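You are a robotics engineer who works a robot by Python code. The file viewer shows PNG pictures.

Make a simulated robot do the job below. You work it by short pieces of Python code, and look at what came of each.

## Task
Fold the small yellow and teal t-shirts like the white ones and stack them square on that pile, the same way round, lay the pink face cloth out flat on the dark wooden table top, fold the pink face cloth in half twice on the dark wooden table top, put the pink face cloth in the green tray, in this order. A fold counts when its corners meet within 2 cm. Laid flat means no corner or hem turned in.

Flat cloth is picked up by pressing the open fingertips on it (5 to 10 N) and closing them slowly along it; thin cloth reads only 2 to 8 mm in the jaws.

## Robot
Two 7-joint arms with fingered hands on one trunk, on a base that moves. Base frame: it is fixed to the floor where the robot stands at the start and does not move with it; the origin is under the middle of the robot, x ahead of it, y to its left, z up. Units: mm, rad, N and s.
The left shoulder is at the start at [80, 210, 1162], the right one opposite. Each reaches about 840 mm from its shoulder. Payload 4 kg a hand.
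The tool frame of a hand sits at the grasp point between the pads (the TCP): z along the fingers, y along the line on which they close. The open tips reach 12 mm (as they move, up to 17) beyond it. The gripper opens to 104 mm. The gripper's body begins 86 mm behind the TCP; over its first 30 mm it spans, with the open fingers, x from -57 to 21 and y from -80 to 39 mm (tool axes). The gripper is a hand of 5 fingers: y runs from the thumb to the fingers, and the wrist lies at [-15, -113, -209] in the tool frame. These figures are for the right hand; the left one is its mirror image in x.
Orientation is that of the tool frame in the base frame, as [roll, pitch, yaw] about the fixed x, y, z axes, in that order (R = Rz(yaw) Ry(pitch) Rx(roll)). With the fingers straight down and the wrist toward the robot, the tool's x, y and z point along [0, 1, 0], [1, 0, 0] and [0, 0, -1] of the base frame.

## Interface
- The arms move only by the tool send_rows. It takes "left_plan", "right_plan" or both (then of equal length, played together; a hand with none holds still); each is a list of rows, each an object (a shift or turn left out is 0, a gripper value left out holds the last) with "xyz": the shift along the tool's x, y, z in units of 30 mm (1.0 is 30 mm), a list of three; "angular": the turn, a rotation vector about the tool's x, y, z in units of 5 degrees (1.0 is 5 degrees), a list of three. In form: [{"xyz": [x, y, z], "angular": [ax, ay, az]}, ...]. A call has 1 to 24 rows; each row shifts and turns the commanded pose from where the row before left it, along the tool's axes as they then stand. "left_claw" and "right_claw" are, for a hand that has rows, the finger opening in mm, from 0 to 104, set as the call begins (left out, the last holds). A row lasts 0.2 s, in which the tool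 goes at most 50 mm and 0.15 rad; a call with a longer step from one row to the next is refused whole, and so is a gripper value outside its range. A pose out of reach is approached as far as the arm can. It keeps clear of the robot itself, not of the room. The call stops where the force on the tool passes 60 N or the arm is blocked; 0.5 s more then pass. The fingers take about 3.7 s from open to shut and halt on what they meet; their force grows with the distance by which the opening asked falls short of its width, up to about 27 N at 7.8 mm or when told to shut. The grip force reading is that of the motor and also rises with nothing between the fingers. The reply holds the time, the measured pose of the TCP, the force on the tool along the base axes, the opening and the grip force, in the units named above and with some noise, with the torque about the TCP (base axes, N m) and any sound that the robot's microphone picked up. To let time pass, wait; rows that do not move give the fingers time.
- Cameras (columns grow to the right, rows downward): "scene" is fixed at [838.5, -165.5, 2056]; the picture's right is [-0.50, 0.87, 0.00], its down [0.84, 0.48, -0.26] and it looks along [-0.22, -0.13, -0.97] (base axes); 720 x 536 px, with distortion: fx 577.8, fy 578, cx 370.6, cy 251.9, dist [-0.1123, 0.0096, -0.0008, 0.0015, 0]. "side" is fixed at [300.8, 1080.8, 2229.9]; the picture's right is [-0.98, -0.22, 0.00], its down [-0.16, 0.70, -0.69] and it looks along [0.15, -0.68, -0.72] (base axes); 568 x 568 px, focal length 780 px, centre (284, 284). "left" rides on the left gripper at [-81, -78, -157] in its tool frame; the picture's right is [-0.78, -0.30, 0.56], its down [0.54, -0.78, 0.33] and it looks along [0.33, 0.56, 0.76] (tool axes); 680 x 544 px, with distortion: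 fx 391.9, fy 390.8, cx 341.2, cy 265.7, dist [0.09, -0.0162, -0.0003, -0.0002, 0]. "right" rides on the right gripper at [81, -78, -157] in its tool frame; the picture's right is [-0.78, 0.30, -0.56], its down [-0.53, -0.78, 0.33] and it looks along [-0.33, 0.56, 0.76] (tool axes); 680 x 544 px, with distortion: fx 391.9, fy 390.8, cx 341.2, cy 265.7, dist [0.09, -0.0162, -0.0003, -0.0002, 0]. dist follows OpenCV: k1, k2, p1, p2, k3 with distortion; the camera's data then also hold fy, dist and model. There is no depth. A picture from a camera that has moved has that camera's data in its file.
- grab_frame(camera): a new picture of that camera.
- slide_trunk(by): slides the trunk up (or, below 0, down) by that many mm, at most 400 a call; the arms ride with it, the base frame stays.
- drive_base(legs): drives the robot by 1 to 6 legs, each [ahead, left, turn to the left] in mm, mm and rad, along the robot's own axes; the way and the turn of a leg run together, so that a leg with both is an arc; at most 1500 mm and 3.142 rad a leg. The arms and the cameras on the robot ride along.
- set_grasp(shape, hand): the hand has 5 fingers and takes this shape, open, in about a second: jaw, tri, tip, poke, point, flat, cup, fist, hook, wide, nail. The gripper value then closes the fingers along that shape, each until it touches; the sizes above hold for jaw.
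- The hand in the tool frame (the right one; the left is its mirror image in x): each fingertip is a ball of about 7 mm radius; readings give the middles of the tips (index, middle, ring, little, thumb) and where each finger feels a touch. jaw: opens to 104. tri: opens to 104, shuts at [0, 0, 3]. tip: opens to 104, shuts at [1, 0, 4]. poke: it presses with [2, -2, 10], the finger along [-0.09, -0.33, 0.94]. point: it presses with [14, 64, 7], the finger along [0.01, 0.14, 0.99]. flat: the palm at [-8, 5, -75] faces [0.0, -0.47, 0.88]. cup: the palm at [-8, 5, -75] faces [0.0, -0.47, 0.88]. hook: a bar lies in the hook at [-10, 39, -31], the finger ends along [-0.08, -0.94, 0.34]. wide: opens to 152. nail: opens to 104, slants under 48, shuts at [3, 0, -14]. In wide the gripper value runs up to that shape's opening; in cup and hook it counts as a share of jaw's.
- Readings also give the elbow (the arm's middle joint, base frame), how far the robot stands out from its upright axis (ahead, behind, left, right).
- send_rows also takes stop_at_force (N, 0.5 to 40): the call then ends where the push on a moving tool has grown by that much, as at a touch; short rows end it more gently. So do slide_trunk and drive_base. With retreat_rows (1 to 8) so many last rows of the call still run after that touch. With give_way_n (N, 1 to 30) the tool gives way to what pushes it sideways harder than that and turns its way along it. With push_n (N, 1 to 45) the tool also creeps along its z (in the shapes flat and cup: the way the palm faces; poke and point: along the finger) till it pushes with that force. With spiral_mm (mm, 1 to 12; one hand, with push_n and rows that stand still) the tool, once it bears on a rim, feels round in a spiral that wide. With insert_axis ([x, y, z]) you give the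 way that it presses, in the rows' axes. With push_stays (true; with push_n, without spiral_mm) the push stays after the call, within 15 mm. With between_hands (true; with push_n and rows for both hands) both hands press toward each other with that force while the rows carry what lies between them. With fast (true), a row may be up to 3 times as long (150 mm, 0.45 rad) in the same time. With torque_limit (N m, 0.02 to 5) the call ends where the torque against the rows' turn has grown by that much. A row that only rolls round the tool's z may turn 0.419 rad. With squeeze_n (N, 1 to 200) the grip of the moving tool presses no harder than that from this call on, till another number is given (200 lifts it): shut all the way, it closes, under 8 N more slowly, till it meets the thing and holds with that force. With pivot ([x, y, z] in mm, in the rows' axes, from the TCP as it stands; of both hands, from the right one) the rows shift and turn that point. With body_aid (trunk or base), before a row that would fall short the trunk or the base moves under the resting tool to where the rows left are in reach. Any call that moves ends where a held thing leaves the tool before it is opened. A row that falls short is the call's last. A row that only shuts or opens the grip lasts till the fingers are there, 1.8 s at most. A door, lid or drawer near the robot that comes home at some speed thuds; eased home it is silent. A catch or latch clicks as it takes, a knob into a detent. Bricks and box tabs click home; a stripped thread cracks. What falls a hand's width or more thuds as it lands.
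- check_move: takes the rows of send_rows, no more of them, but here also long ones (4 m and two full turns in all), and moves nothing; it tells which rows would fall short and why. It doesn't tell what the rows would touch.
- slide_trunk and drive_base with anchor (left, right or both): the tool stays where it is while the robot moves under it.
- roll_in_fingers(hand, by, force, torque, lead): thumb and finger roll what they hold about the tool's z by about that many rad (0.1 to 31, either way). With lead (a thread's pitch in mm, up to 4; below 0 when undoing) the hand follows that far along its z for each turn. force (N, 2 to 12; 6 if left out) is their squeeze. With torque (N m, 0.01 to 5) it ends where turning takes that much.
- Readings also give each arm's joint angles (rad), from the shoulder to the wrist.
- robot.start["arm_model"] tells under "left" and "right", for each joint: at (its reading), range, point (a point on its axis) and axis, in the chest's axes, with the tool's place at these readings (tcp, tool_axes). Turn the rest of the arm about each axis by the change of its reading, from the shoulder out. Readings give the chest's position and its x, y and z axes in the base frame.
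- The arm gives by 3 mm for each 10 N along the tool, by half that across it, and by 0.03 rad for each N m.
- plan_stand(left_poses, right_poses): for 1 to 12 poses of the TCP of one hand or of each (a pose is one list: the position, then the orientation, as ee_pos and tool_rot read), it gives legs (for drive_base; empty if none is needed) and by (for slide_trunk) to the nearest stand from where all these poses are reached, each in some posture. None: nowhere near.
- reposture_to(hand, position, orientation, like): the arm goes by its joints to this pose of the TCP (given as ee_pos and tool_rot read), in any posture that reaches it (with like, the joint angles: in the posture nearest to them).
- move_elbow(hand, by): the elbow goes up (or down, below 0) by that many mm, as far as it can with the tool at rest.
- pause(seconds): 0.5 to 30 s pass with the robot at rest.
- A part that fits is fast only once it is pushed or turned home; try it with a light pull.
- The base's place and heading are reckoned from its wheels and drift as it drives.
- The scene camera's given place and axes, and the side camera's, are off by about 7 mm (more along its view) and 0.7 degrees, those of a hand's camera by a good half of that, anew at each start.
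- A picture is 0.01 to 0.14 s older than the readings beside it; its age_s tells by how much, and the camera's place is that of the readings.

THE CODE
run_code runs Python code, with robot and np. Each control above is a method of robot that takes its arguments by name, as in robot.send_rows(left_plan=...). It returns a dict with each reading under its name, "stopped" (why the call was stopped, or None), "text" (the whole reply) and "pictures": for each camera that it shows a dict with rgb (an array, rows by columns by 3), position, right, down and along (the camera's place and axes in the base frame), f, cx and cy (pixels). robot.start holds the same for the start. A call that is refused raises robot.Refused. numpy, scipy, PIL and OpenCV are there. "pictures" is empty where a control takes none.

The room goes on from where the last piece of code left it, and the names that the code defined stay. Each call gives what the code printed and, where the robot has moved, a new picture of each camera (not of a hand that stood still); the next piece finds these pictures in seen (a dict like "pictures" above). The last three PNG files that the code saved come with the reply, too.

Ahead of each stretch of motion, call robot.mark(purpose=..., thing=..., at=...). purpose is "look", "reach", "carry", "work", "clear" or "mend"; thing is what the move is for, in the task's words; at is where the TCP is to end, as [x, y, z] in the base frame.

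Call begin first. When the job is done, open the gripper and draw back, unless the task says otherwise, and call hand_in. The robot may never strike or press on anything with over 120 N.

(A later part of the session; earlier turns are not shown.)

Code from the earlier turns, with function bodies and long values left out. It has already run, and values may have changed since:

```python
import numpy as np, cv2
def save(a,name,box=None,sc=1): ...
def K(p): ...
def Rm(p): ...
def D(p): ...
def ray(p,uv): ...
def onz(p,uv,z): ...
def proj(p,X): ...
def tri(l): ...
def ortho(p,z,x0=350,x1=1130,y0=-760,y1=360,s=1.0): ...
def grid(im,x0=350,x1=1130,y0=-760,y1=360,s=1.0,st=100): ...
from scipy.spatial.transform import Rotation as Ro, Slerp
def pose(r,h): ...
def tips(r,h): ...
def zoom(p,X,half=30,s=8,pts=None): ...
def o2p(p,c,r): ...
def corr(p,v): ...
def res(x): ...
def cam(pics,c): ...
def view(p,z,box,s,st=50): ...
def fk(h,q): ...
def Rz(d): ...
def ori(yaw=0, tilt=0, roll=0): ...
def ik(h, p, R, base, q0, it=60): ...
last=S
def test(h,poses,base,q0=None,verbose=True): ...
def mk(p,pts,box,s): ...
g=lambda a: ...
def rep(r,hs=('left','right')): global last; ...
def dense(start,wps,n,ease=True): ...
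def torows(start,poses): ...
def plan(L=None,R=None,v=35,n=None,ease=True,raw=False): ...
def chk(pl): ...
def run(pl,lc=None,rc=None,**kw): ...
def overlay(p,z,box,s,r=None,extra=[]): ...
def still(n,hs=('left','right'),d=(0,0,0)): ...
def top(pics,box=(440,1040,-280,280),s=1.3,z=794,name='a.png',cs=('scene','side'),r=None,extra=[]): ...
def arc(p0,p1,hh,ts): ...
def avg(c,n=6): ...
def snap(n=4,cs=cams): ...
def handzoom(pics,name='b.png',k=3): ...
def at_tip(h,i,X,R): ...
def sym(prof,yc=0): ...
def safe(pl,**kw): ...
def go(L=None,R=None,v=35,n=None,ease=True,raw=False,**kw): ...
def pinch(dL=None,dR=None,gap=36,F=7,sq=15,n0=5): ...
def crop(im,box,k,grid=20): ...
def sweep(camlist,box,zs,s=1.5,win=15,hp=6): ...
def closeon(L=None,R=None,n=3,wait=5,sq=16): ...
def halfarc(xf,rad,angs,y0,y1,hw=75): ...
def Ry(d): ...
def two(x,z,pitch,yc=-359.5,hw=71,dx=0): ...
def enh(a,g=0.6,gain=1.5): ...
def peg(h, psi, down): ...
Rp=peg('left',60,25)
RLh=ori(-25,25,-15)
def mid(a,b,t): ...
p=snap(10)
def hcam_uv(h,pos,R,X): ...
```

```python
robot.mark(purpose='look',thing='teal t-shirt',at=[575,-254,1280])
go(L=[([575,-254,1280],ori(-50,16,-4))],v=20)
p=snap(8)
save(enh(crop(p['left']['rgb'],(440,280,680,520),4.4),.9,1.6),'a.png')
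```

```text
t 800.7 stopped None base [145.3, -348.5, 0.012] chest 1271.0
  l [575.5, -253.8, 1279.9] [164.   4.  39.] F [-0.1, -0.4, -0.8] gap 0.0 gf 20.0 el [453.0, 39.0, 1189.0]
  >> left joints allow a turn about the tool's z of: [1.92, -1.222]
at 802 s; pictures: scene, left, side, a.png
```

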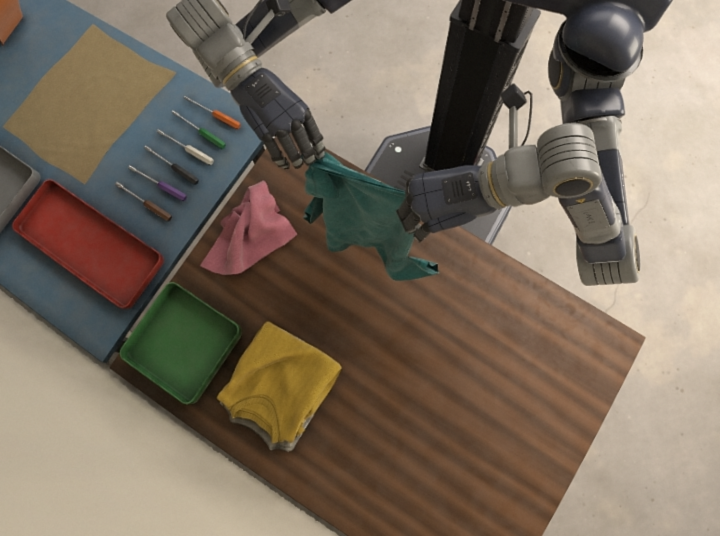

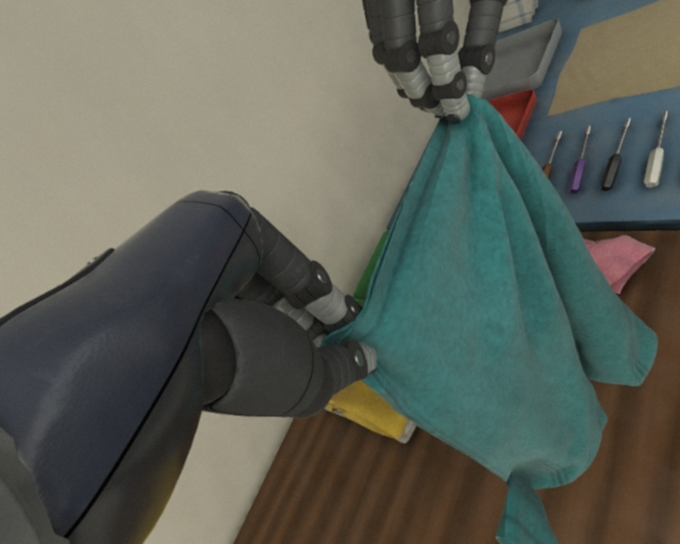

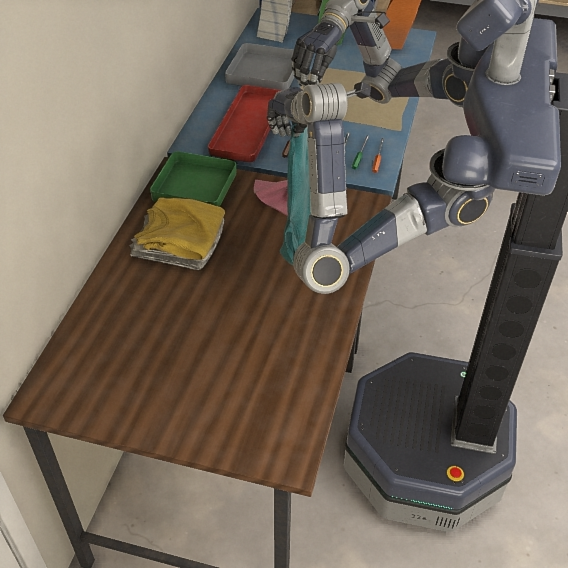

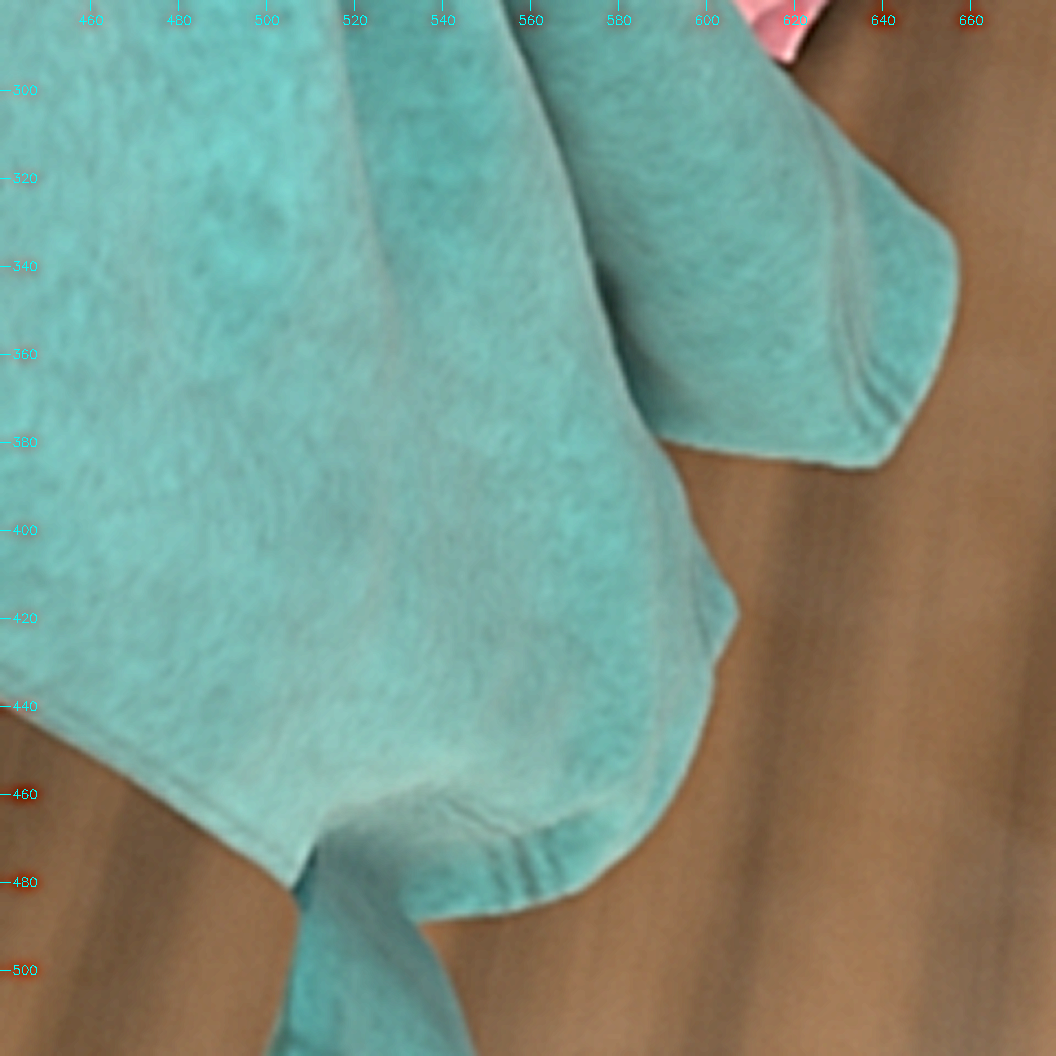

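```python
robot.mark(purpose='carry',thing='teal t-shirt',at=[680,70,1105])
rep(robot.drive_base(legs=[[40,282,-0.012]]))
prof=[(585,1240),(590,1200),(630,1150),(680,1105)]
go(L=[([x,60,z],ori(-35,20,-8)) for x,z in prof],R=[([x,-112,z],ori(yw,24)) for (x,z),yw in zip(prof,(55,42,35,35))],v=24)
p=snap(4)
save(np.hstack([enh(p['left']['rgb'],.9,1.4),enh(p['right']['rgb'],.9,1.3)]),'b.png')
save(np.hstack([enh(overlay(cam(p,c),800,(400,800,-300,280),1.25,None,[]),.9,1.5) for c in('scene','side')]),'a.png')
```

```text
t 804.1 stopped None base [182.3, -65.6, 0.004] chest 1271.0
  l [614.6, 20.4, 1279.2] [164.   4.  39.] F [-0.3, -1.8, -1.2] gap 0.0 gf 19.2 el [495.0, 313.0, 1189.0]
  r [611.6, -153.3, 1279.9] [152.   0. 162.] F [0.1, 0.4, -1.4] gap 0.0 gf 20.4 el [475.0, -447.0, 1141.0]
t 808.7 stopped None base [182.3, -65.6, 0.004] chest 1271.3
  l [679.8, 58.2, 1105.5] [160.   7.  52.] F [-0.5, -0.8, -1.0] gap 0.0 gf 19.8 el [381.0, 282.0, 1034.0]
  r [679.4, -112.4, 1105.0] [156.  -0. 125.] F [-1.4, 3.5, -2.3] gap 0.0 gf 20.5 el [410.0, -425.0, 1053.9]
  >> left joints allow a turn about the tool's z of: [3.142, -1.222] | right joints allow a turn about the tool's z of: [1.222, -3.491]
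at 809 s; pictures: scene, right, left, side, b.png, a.png
```

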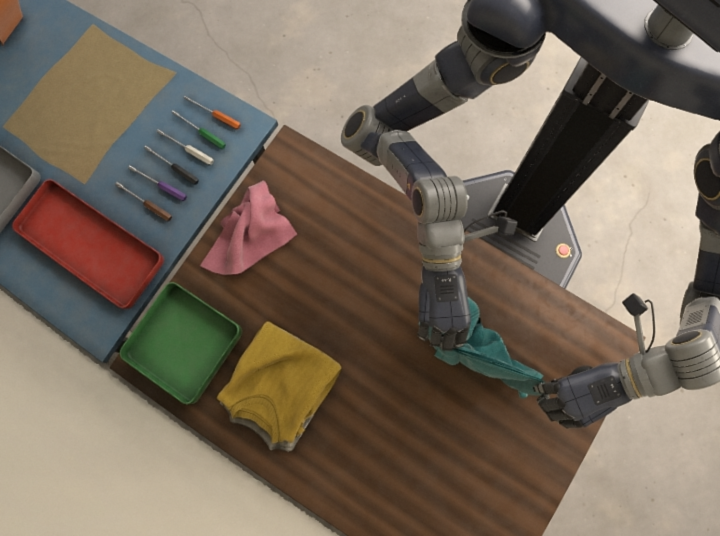

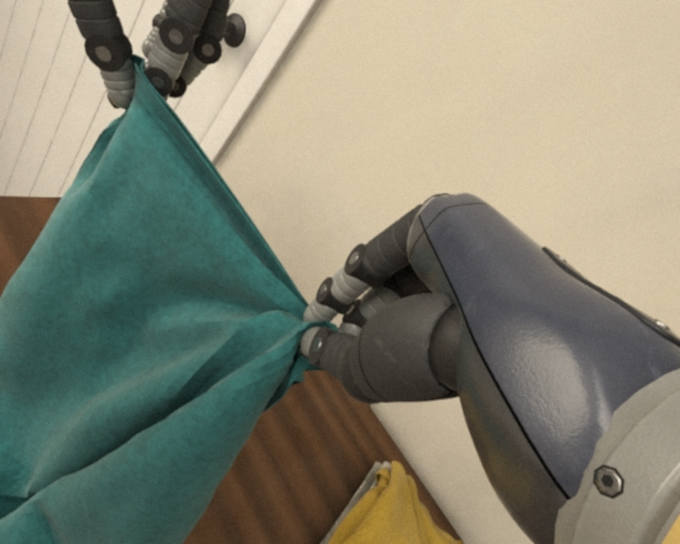

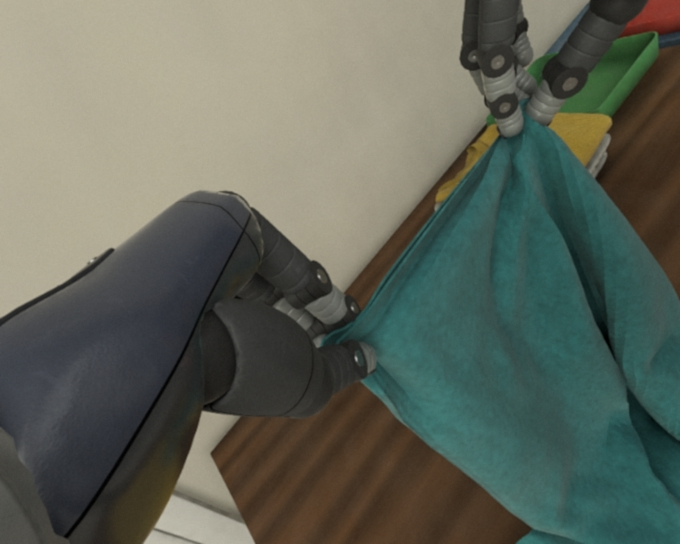

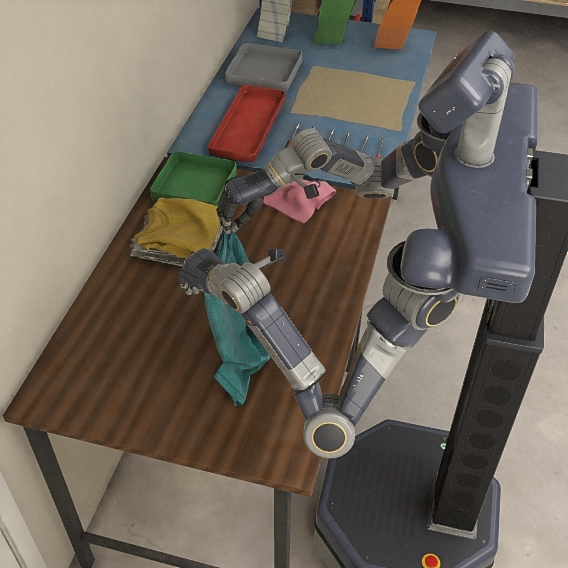

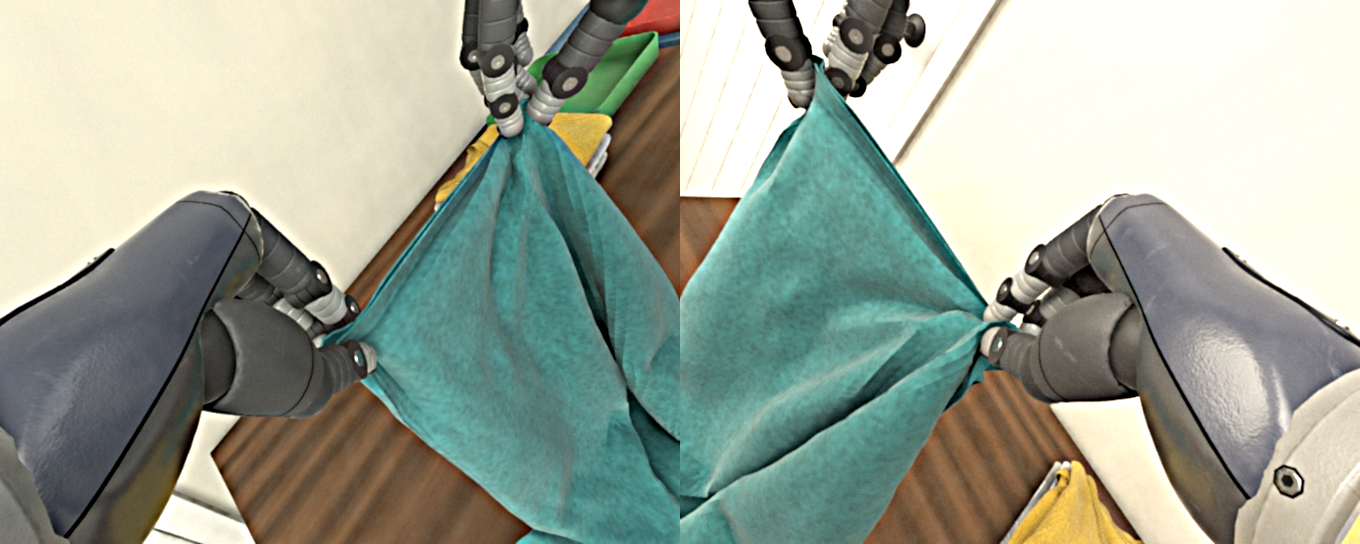

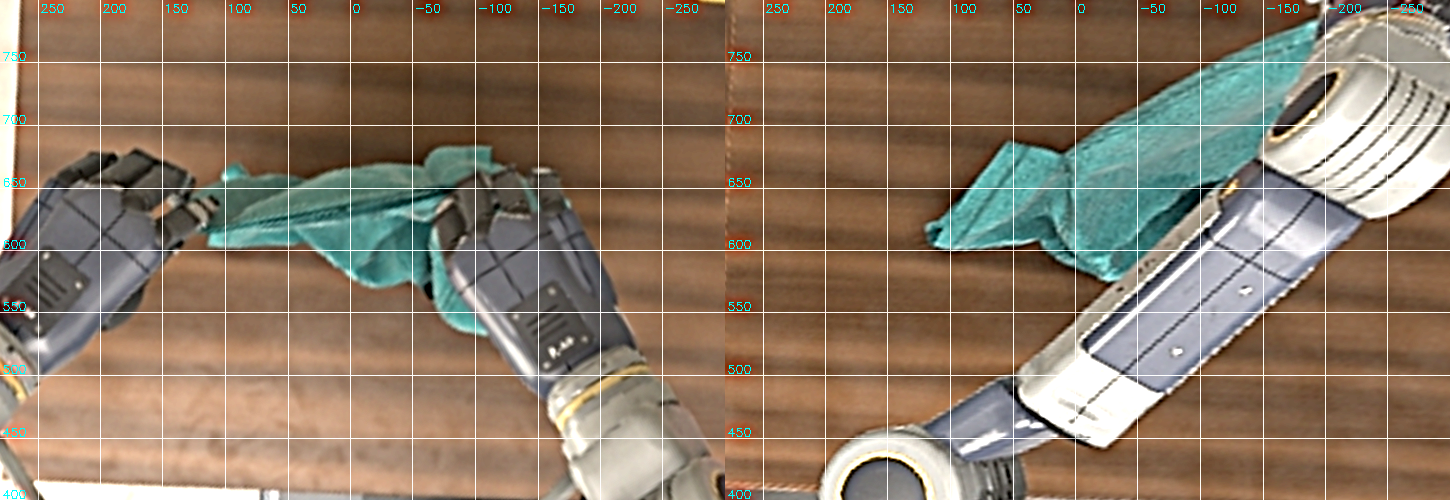

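```python
p=snap(8)
save(np.hstack([enh(crop(p['scene']['rgb'],(440,285,540,385),7),.9,1.8),enh(crop(p['left']['rgb'],(540,344,680,544),3.5),.9,1.7)]),'a.png')
for a in[(-50,12,0),(-60,10,0),(-45,5,0),(-70,10,0)]:
    print(a,hcam_uv('left',[730,60,1060],ori(*a),[590,-50,800]),hcam_uv('right',[730,-112,1060],ori(-a[0],a[1],0),[590,-50,800]))
```

```text
(-50, 12, 0) (np.float64(746.0), np.float64(359.0), array([ 598.,   91., 1197.])) (np.float64(-62.0), np.float64(425.0), array([ 598., -143., 1197.]))
(-60, 10, 0) (np.float64(699.0), np.float64(317.0), array([ 608.,  110., 1201.])) (np.float64(-28.0), np.float64(377.0), array([ 608., -162., 1201.]))
(-45, 5, 0) (np.float64(725.0), np.float64(342.0), array([ 608.,   67., 1210.])) (np.float64(-32.0), np.float64(403.0), array([ 608., -119., 1210.]))
(-70, 10, 0) (np.float64(662.0), np.float64(294.0), array([ 618.,  130., 1201.])) (np.float64(-1.0), np.float64(346.0), array([ 618., -182., 1201.]))
at 809 s; pictures: a.png
```

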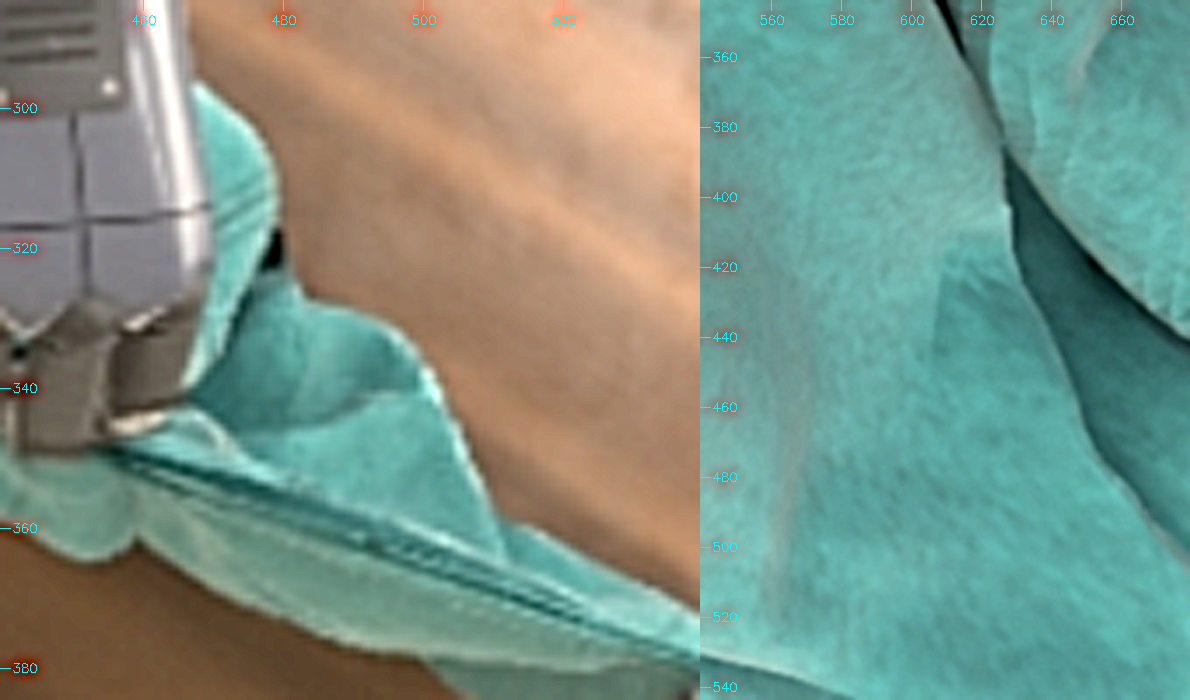

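```python
prof=[(730,1072),(790,1035)]
go(L=[([x,60,z],ori(-35,20,-8)) for x,z in prof],R=[([x,-112,z],ori(35,24)) for x,z in prof],v=24)
p=snap(6)
save(np.hstack([enh(crop(p['scene']['rgb'],(410,290,550,420),5.5),.9,1.8),enh(crop(p['side']['rgb'],(170,290,300,420),5.5),.9,1.7)]),'a.png')
```

```text
t 810.6 stopped None base [182.3, -65.6, 0.004] chest 1271.4
  l [790.2, 59.8, 1035.7] [160.   8.  52.] F [-0.7, -1.2, -0.9] gap 0.0 gf 20.2 el [414.0, 271.0, 1047.0]
  r [790.6, -112.1, 1036.1] [156.  -0. 125.] F [-0.4, 3.7, -1.4] gap 0.0 gf 20.1 el [430.0, -409.0, 1059.0]
  >> left joints allow a turn about the tool's z of: [2.443, -2.094] | right joints allow a turn about the tool's z of: [3.491, -2.793]
at 812 s; pictures: scene, right, left, side, a.png
```

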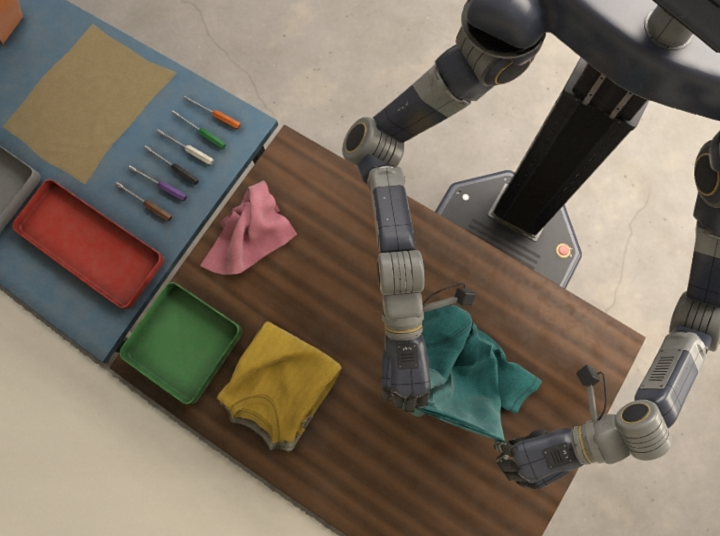

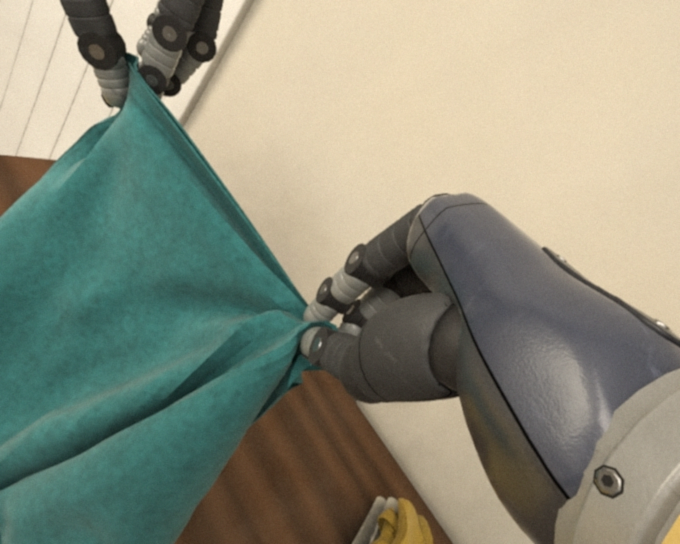

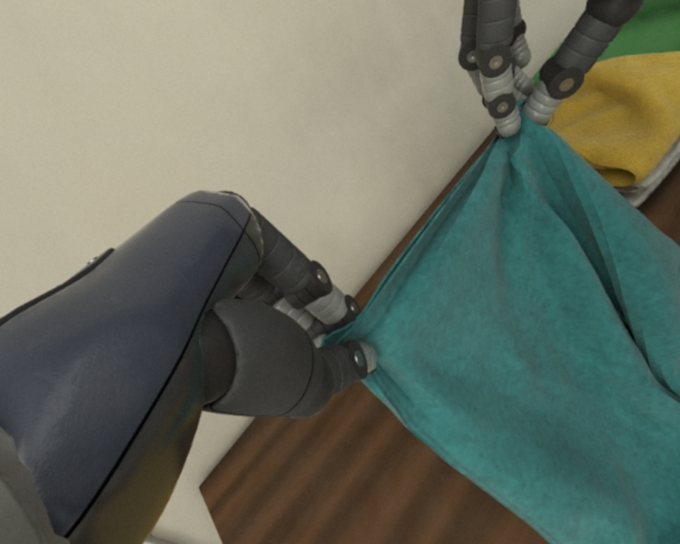

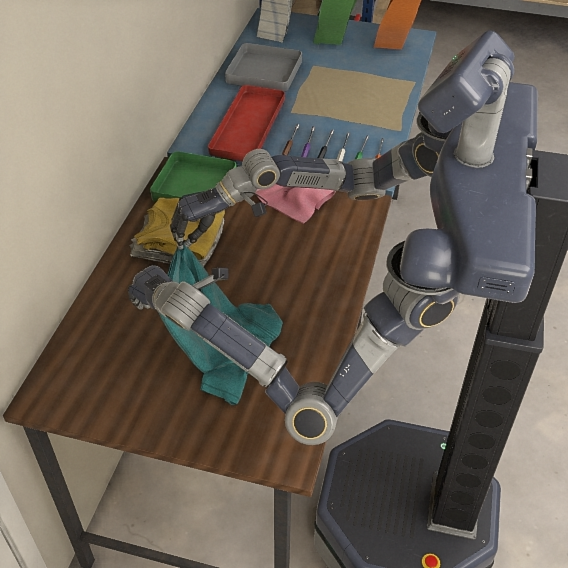

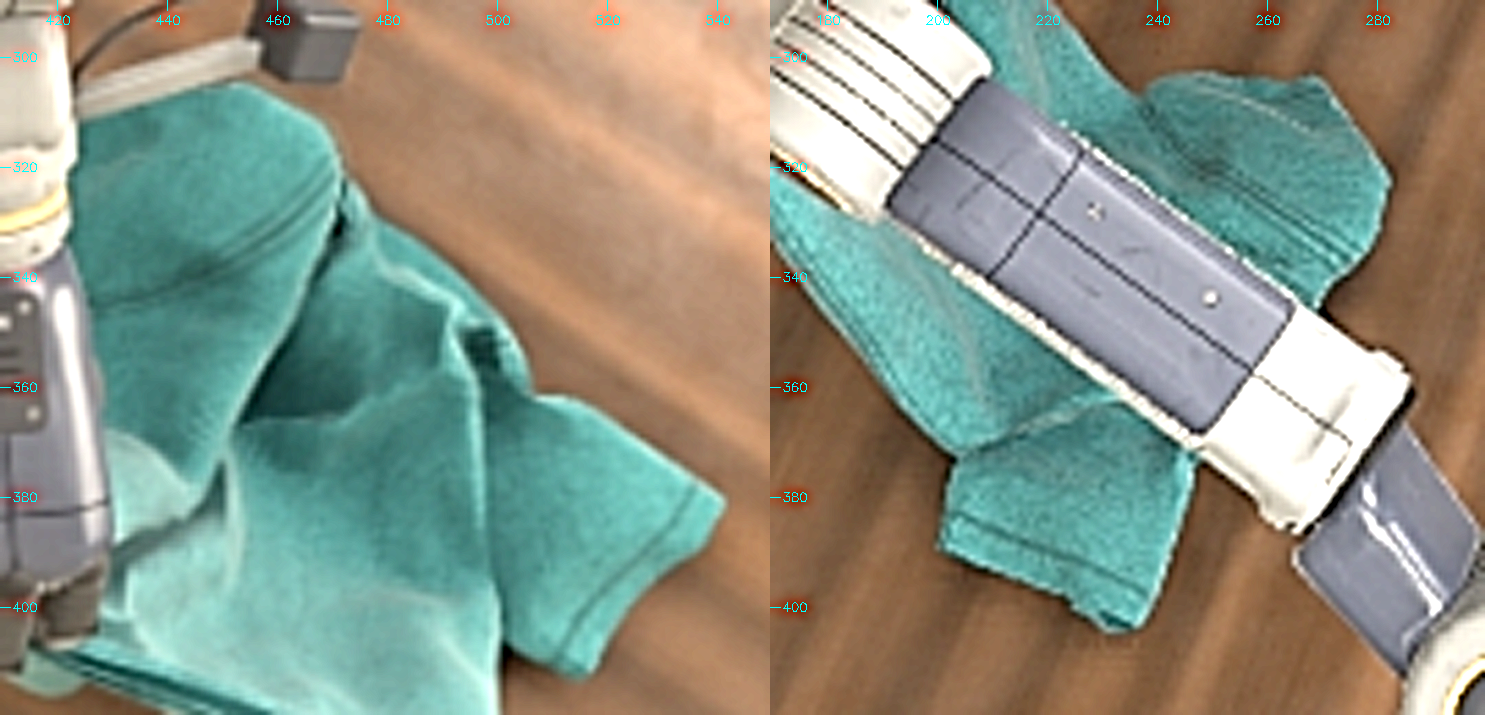

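```python
robot.mark(purpose='reach',thing='teal t-shirt',at=[620,-170,1070])
pl=plan(R=[([790,-116,1037],ori(35,24))],n=2); pl['right_plan']+=[{'xyz':[0,0,0]}]*3
run(pl,rc=36)
Rq=peg('right',-65,25)
pl=plan(L=[([740,60,1110],ori(-35,22,-10)),([660,55,1230],ori(-30,26,-14)),([600,50,1335],ori(-25,30,-18))],R=[([785,-160,1075],mid(ori(35,24),Rq,.25)),([720,-200,1085],mid(ori(35,24),Rq,.65)),([660,-190,1075],Rq)],v=28)
safe(pl)
rep(robot.pause(seconds=1.5))
p=snap(5)
save(np.hstack([enh(p['left']['rgb'],.9,1.4),enh(p['right']['rgb'],.9,1.3)]),'b.png')
save(np.hstack([enh(crop(p['scene']['rgb'],(430,270,600,420),4.5),.9,1.5),enh(crop(p['side']['rgb'],(200,170,330,395),3),.9,1.5)]),'a.png')
```

```text
t 812.6 stopped None base [182.3, -65.6, 0.004] chest 1271.4
  r [790.1, -116.8, 1036.1] [156.   0. 125.] F [0.2, 0.4, -1.7] gap 36.0 gf 0.0 el [428.0, -411.0, 1058.0]
  >> left_mean force: [-0.6, 0.39, -1.09] | right_mean force: [0.37, 0.75, -2.01] | right joints allow a turn about the tool's z of: [3.491, -2.793]
t 816.8 stopped None base [182.3, -65.6, 0.004] chest 1271.2
  l [599.1, 48.8, 1334.5] [149.  16.  56.] F [0.2, 1.5, -2.9] gap 0.0 gf 20.1 el [471.0, 336.0, 1178.0]
  r [660.1, -190.2, 1075.9] [-180.  -65.  115.] F [0.5, -1.4, -0.9] gap 36.3 gf 0.1 el [364.0, -430.0, 1032.0]
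  >> left joints allow a turn about the tool's z of: [2.269, -1.047] | right joints allow a turn about the tool's z of: [2.443, -1.396]
t 818.4 stopped None base [182.3, -65.6, 0.004] chest 1271.2
  l [599.3, 49.2, 1334.6] [149.  16.  56.] F [-0.1, 1.0, -3.4] gap 0.0 gf 19.9 el [471.0, 336.0, 1178.0]
  r [660.2, -190.3, 1075.9] [-180.  -65.  115.] F [0.7, -1.9, -0.6] gap 36.3 gf 0.0 el [364.0, -430.0, 1032.0]
  >> left_mean force: [0.2, 1.4, -3.18] | right_mean force: [0.87, -1.56, -0.4]
at 820 s; pictures: scene, right, left, side, b.png, a.png
```

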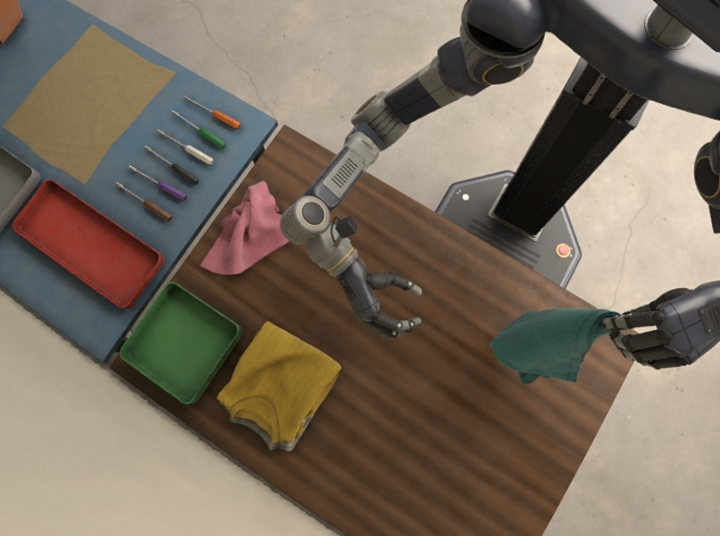

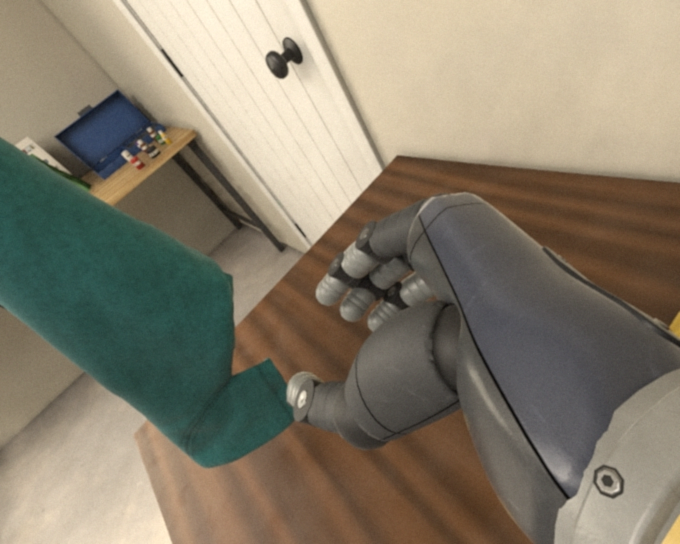

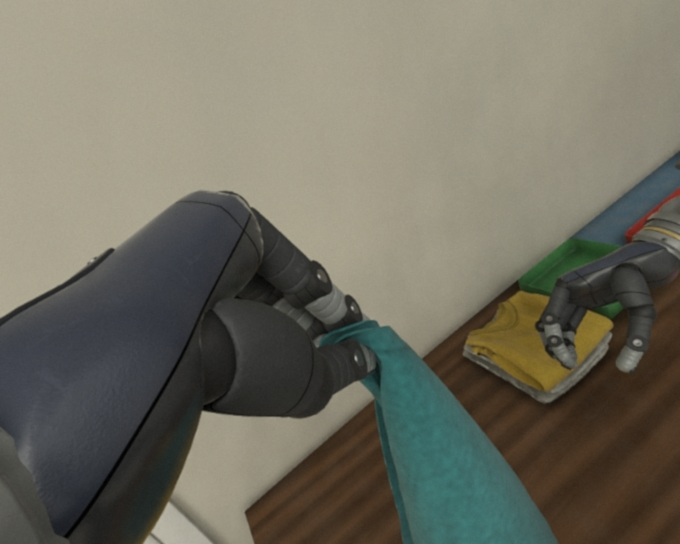

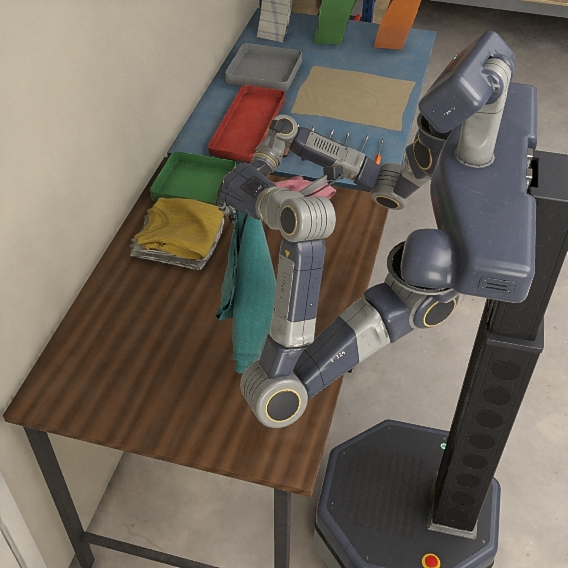

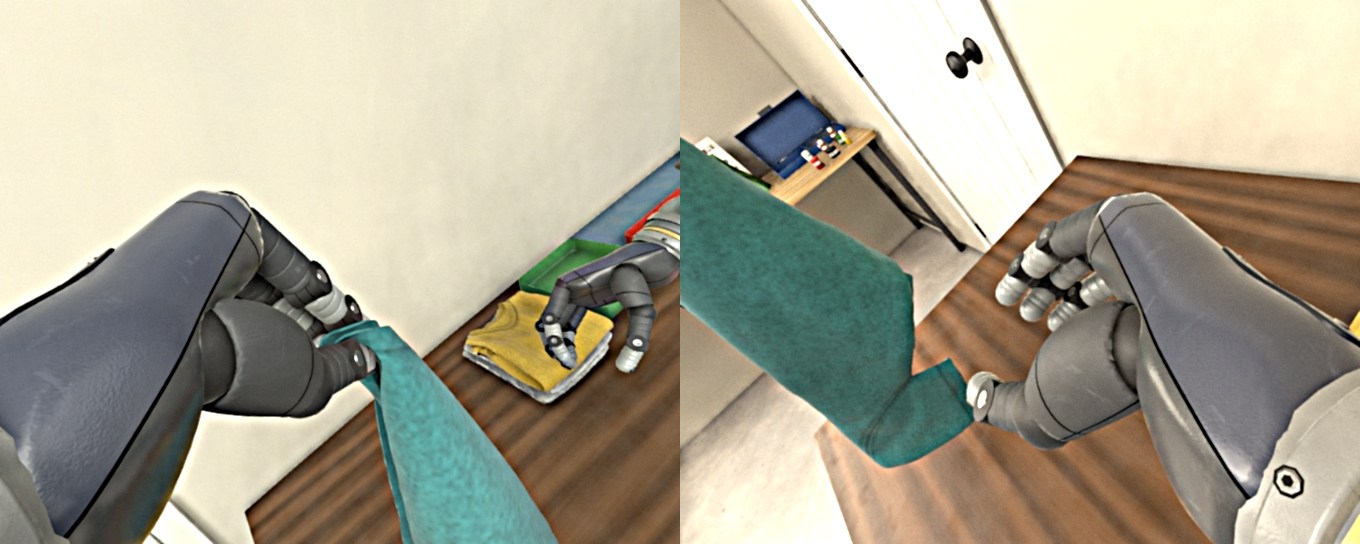

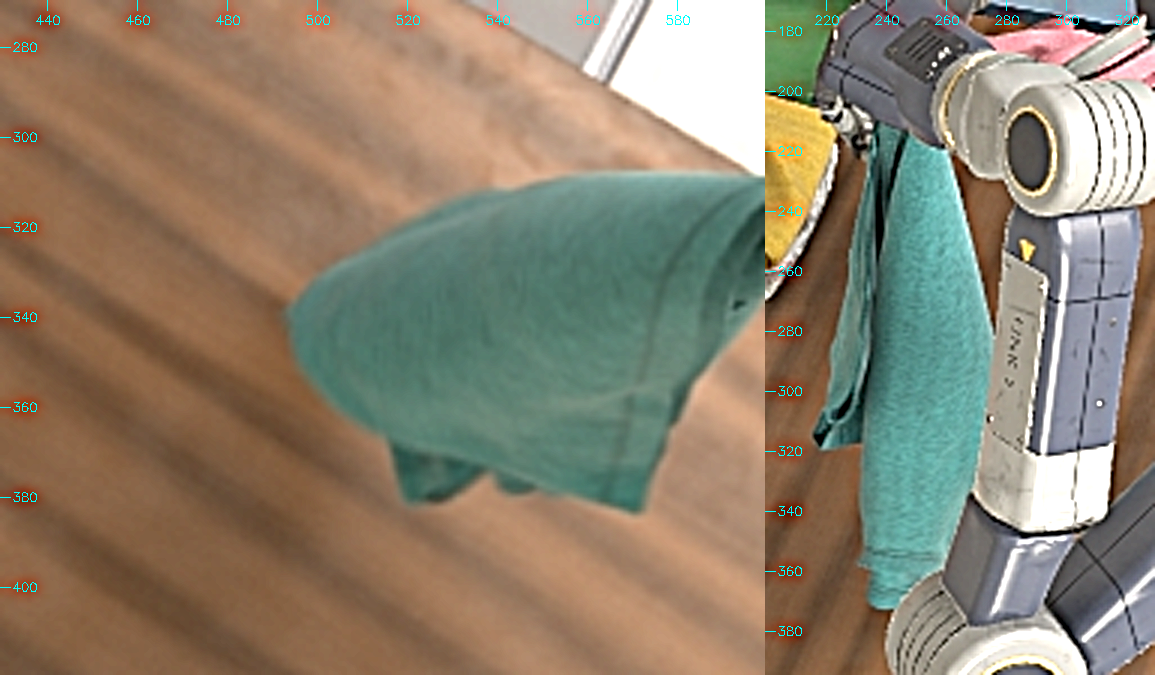

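```python
cl,cr,csc,csd=[cam(p,c) for c in('left','right','scene','side')]
A=tri([(cr,(232,276)),(csc,(572,383)),(csd,(217,318))]);print('A',A)
print('armpit',tri([(cr,(231,376)),(csc,(516,367))]),'slv',tri([(cr,(269,359)),(csc,(535,378))]))
for uv in[(556,380),(540,374),(525,369)]:
    best=min(((tri([(cr,q),(csc,uv)]),q) for q in [(234,v) for v in range(280,376,3)]),key=lambda t:sum(t[0][1])); print(uv,best)
save(np.hstack([enh(crop(p['right']['rgb'],(120,220,320,480),3.4),.8,1.9),enh(crop(p['side']['rgb'],(205,220,270,330),8)[:880],.9,1.5)[np.r_[0:880,[879]*4]]]),'a.png')
```

```text
A (array([ 655.5,   85.1, 1013.4]), [34.9, 39.5, 19.2])
armpit (array([614.6,  34.4, 918.7]), [23.0, 23.0]) slv (array([627.6,  90.7, 847.1]), [1.5, 1.5])
(556, 380) ((array([615.7, 122. , 885.2]), [0.4, 0.4]), (234, 343))
(540, 374) ((array([628.8,  78.6, 929. ]), [0.1, 0.1]), (234, 331))
(525, 369) ((array([641.6,  41. , 968.8]), [0.0, 0.0]), (234, 316))
at 820 s; pictures: a.png
```

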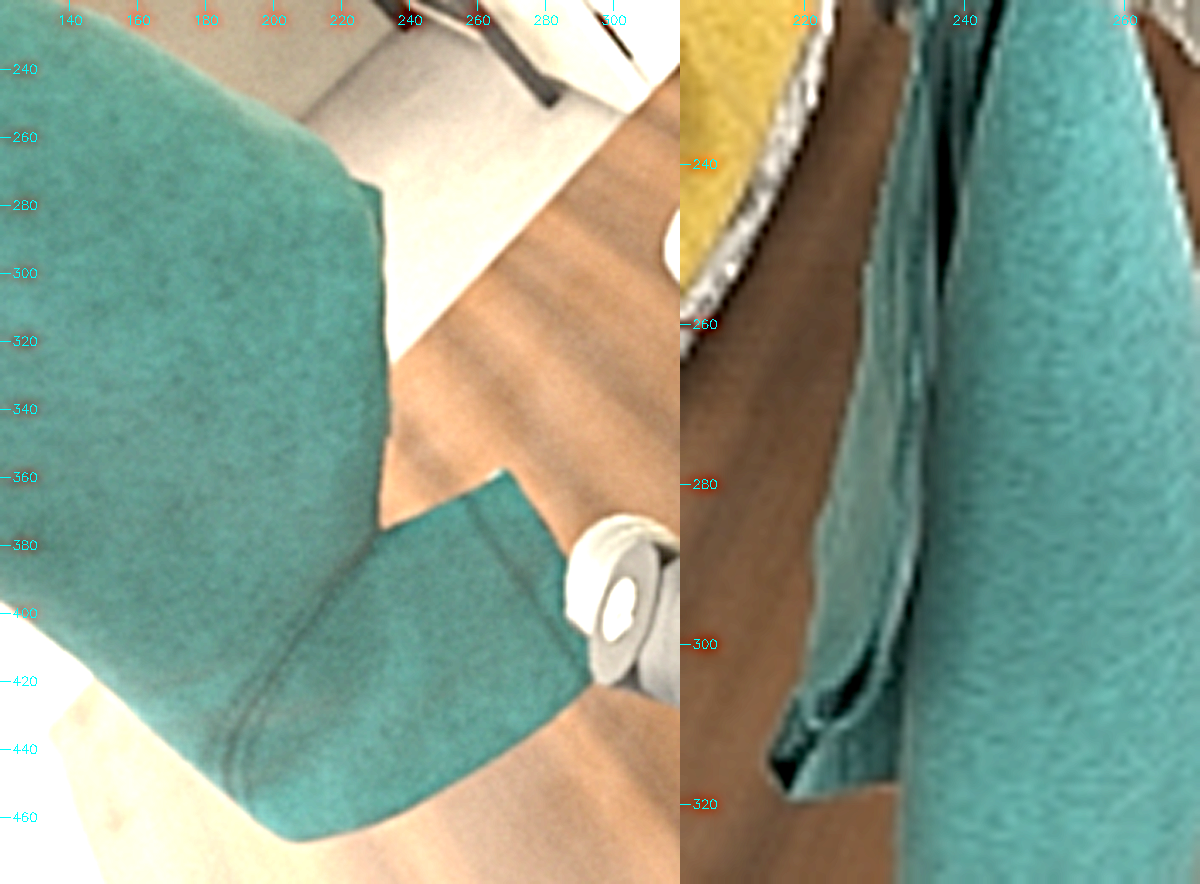

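```python
print('A',tri([(csc,(572,383)),(csd,(216,317))]),tri([(csc,(580,357)),(csd,(222,309))]))
RL0=pose(last,'left')[1]
for tgt in[ori(-145,10,0),ori(-145,0,20),ori(-140,15,25),ori(-150,5,35)]:
    pl=plan(L=[([590,60,1325],mid(RL0,tgt,.5)),([580,70,1320],tgt)],n=20)
    print(robot.check_move(**pl)['text'][:260].replace('\n',' | '))
```

```text
A (array([ 645.8,  104.4, 1070.4]), [4.9, 4.9]) (array([ 619.6,   96.3, 1097.2]), [19.6, 19.6])
left hand would fall short: row 17, 18, 19, 20 (row 17: the arm would meet the robot's body; short by 1.0 mm and 0.07 rad; the last pose is in reach with the trunk moved by 100.0 mm; with body_aid the robot looks for a place from which the rows are in reach) | l
every row is in reach | left fingertips at the last pose, as now bent (base frame): [[575.0, 71.0, 1313.0], [588.0, 60.0, 1320.0], [595.0, 49.0, 1329.0], [599.0, 40.0, 1345.0], [587.0, 74.0, 1316.0]]
every row is in reach | left fingertips at the last pose, as now bent (base frame): [[574.0, 68.0, 1314.0], [590.0, 61.0, 1321.0], [598.0, 53.0, 1330.0], [606.0, 48.0, 1348.0], [586.0, 73.0, 1313.0]]
every row is in reach | left fingertips at the last pose, as now bent (base frame): [[575.0, 69.0, 1313.0], [587.0, 60.0, 1323.0], [592.0, 51.0, 1335.0], [595.0, 46.0, 1354.0], [588.0, 72.0, 1315.0]]
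at 820 s; pictures: scene, side
```

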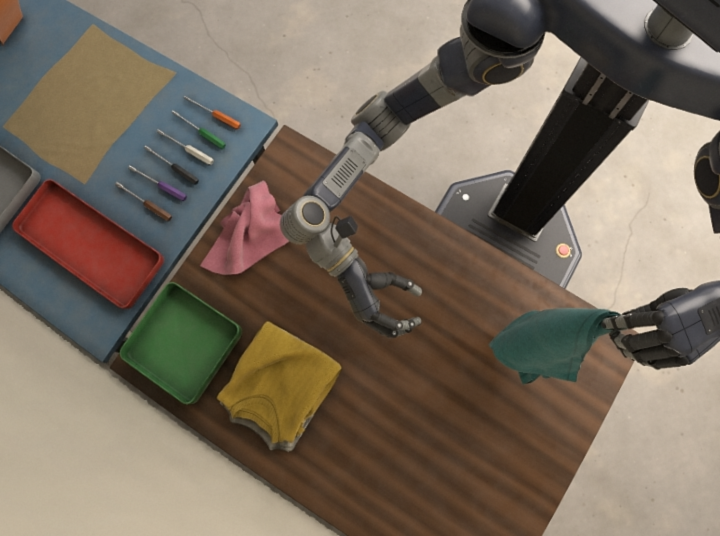

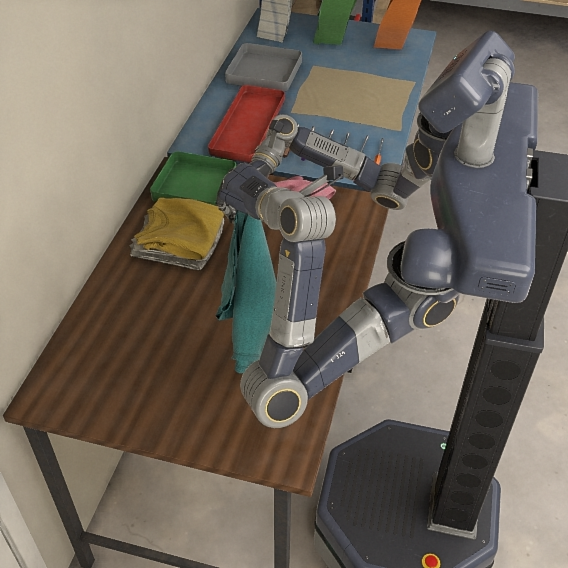

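```python
tgt=ori(-152,5,30)
robot.mark(purpose='work',thing='teal t-shirt',at=[580,50,1330])
pl=plan(L=[([590,50,1330],mid(RL0,tgt,.5)),([580,50,1330],tgt)],n=24)
safe(pl)
rep(robot.pause(seconds=1.5))
p=snap(5)
save(np.hstack([enh(p['left']['rgb'],.9,1.4),enh(p['right']['rgb'],.9,1.5)]),'b.png')
save(np.hstack([enh(crop(p['scene']['rgb'],(430,270,600,420),4.5),.9,1.5),enh(crop(p['side']['rgb'],(200,170,330,395),3),.9,1.5)]),'a.png')
```

```text
t 825.3 stopped None base [182.3, -65.6, 0.004] chest 1271.4
  l [579.7, 50.1, 1329.3] [174. -30. -59.] F [0.4, 0.0, 0.2] gap 0.0 gf 20.2 el [498.0, 326.0, 1285.0]
  >> left joints allow a turn about the tool's z of: [0.175, -1.92]
t 826.9 stopped None base [182.3, -65.6, 0.004] chest 1271.5
  l [579.7, 50.2, 1329.3] [174. -30. -59.] F [0.1, 0.1, 0.1] gap 0.0 gf 19.8 el [498.0, 326.0, 1285.0]
  r [660.5, -190.9, 1075.7] [-180.  -65.  115.] F [1.2, -0.1, 1.4] gap 36.3 gf 0.0 el [363.0, -430.0, 1032.0]
  >> left_mean force: [0.24, 0.23, 0.0] | right_mean force: [1.23, -0.02, 1.1]
at 827 s; pictures: scene, left, side, b.png, a.png
```

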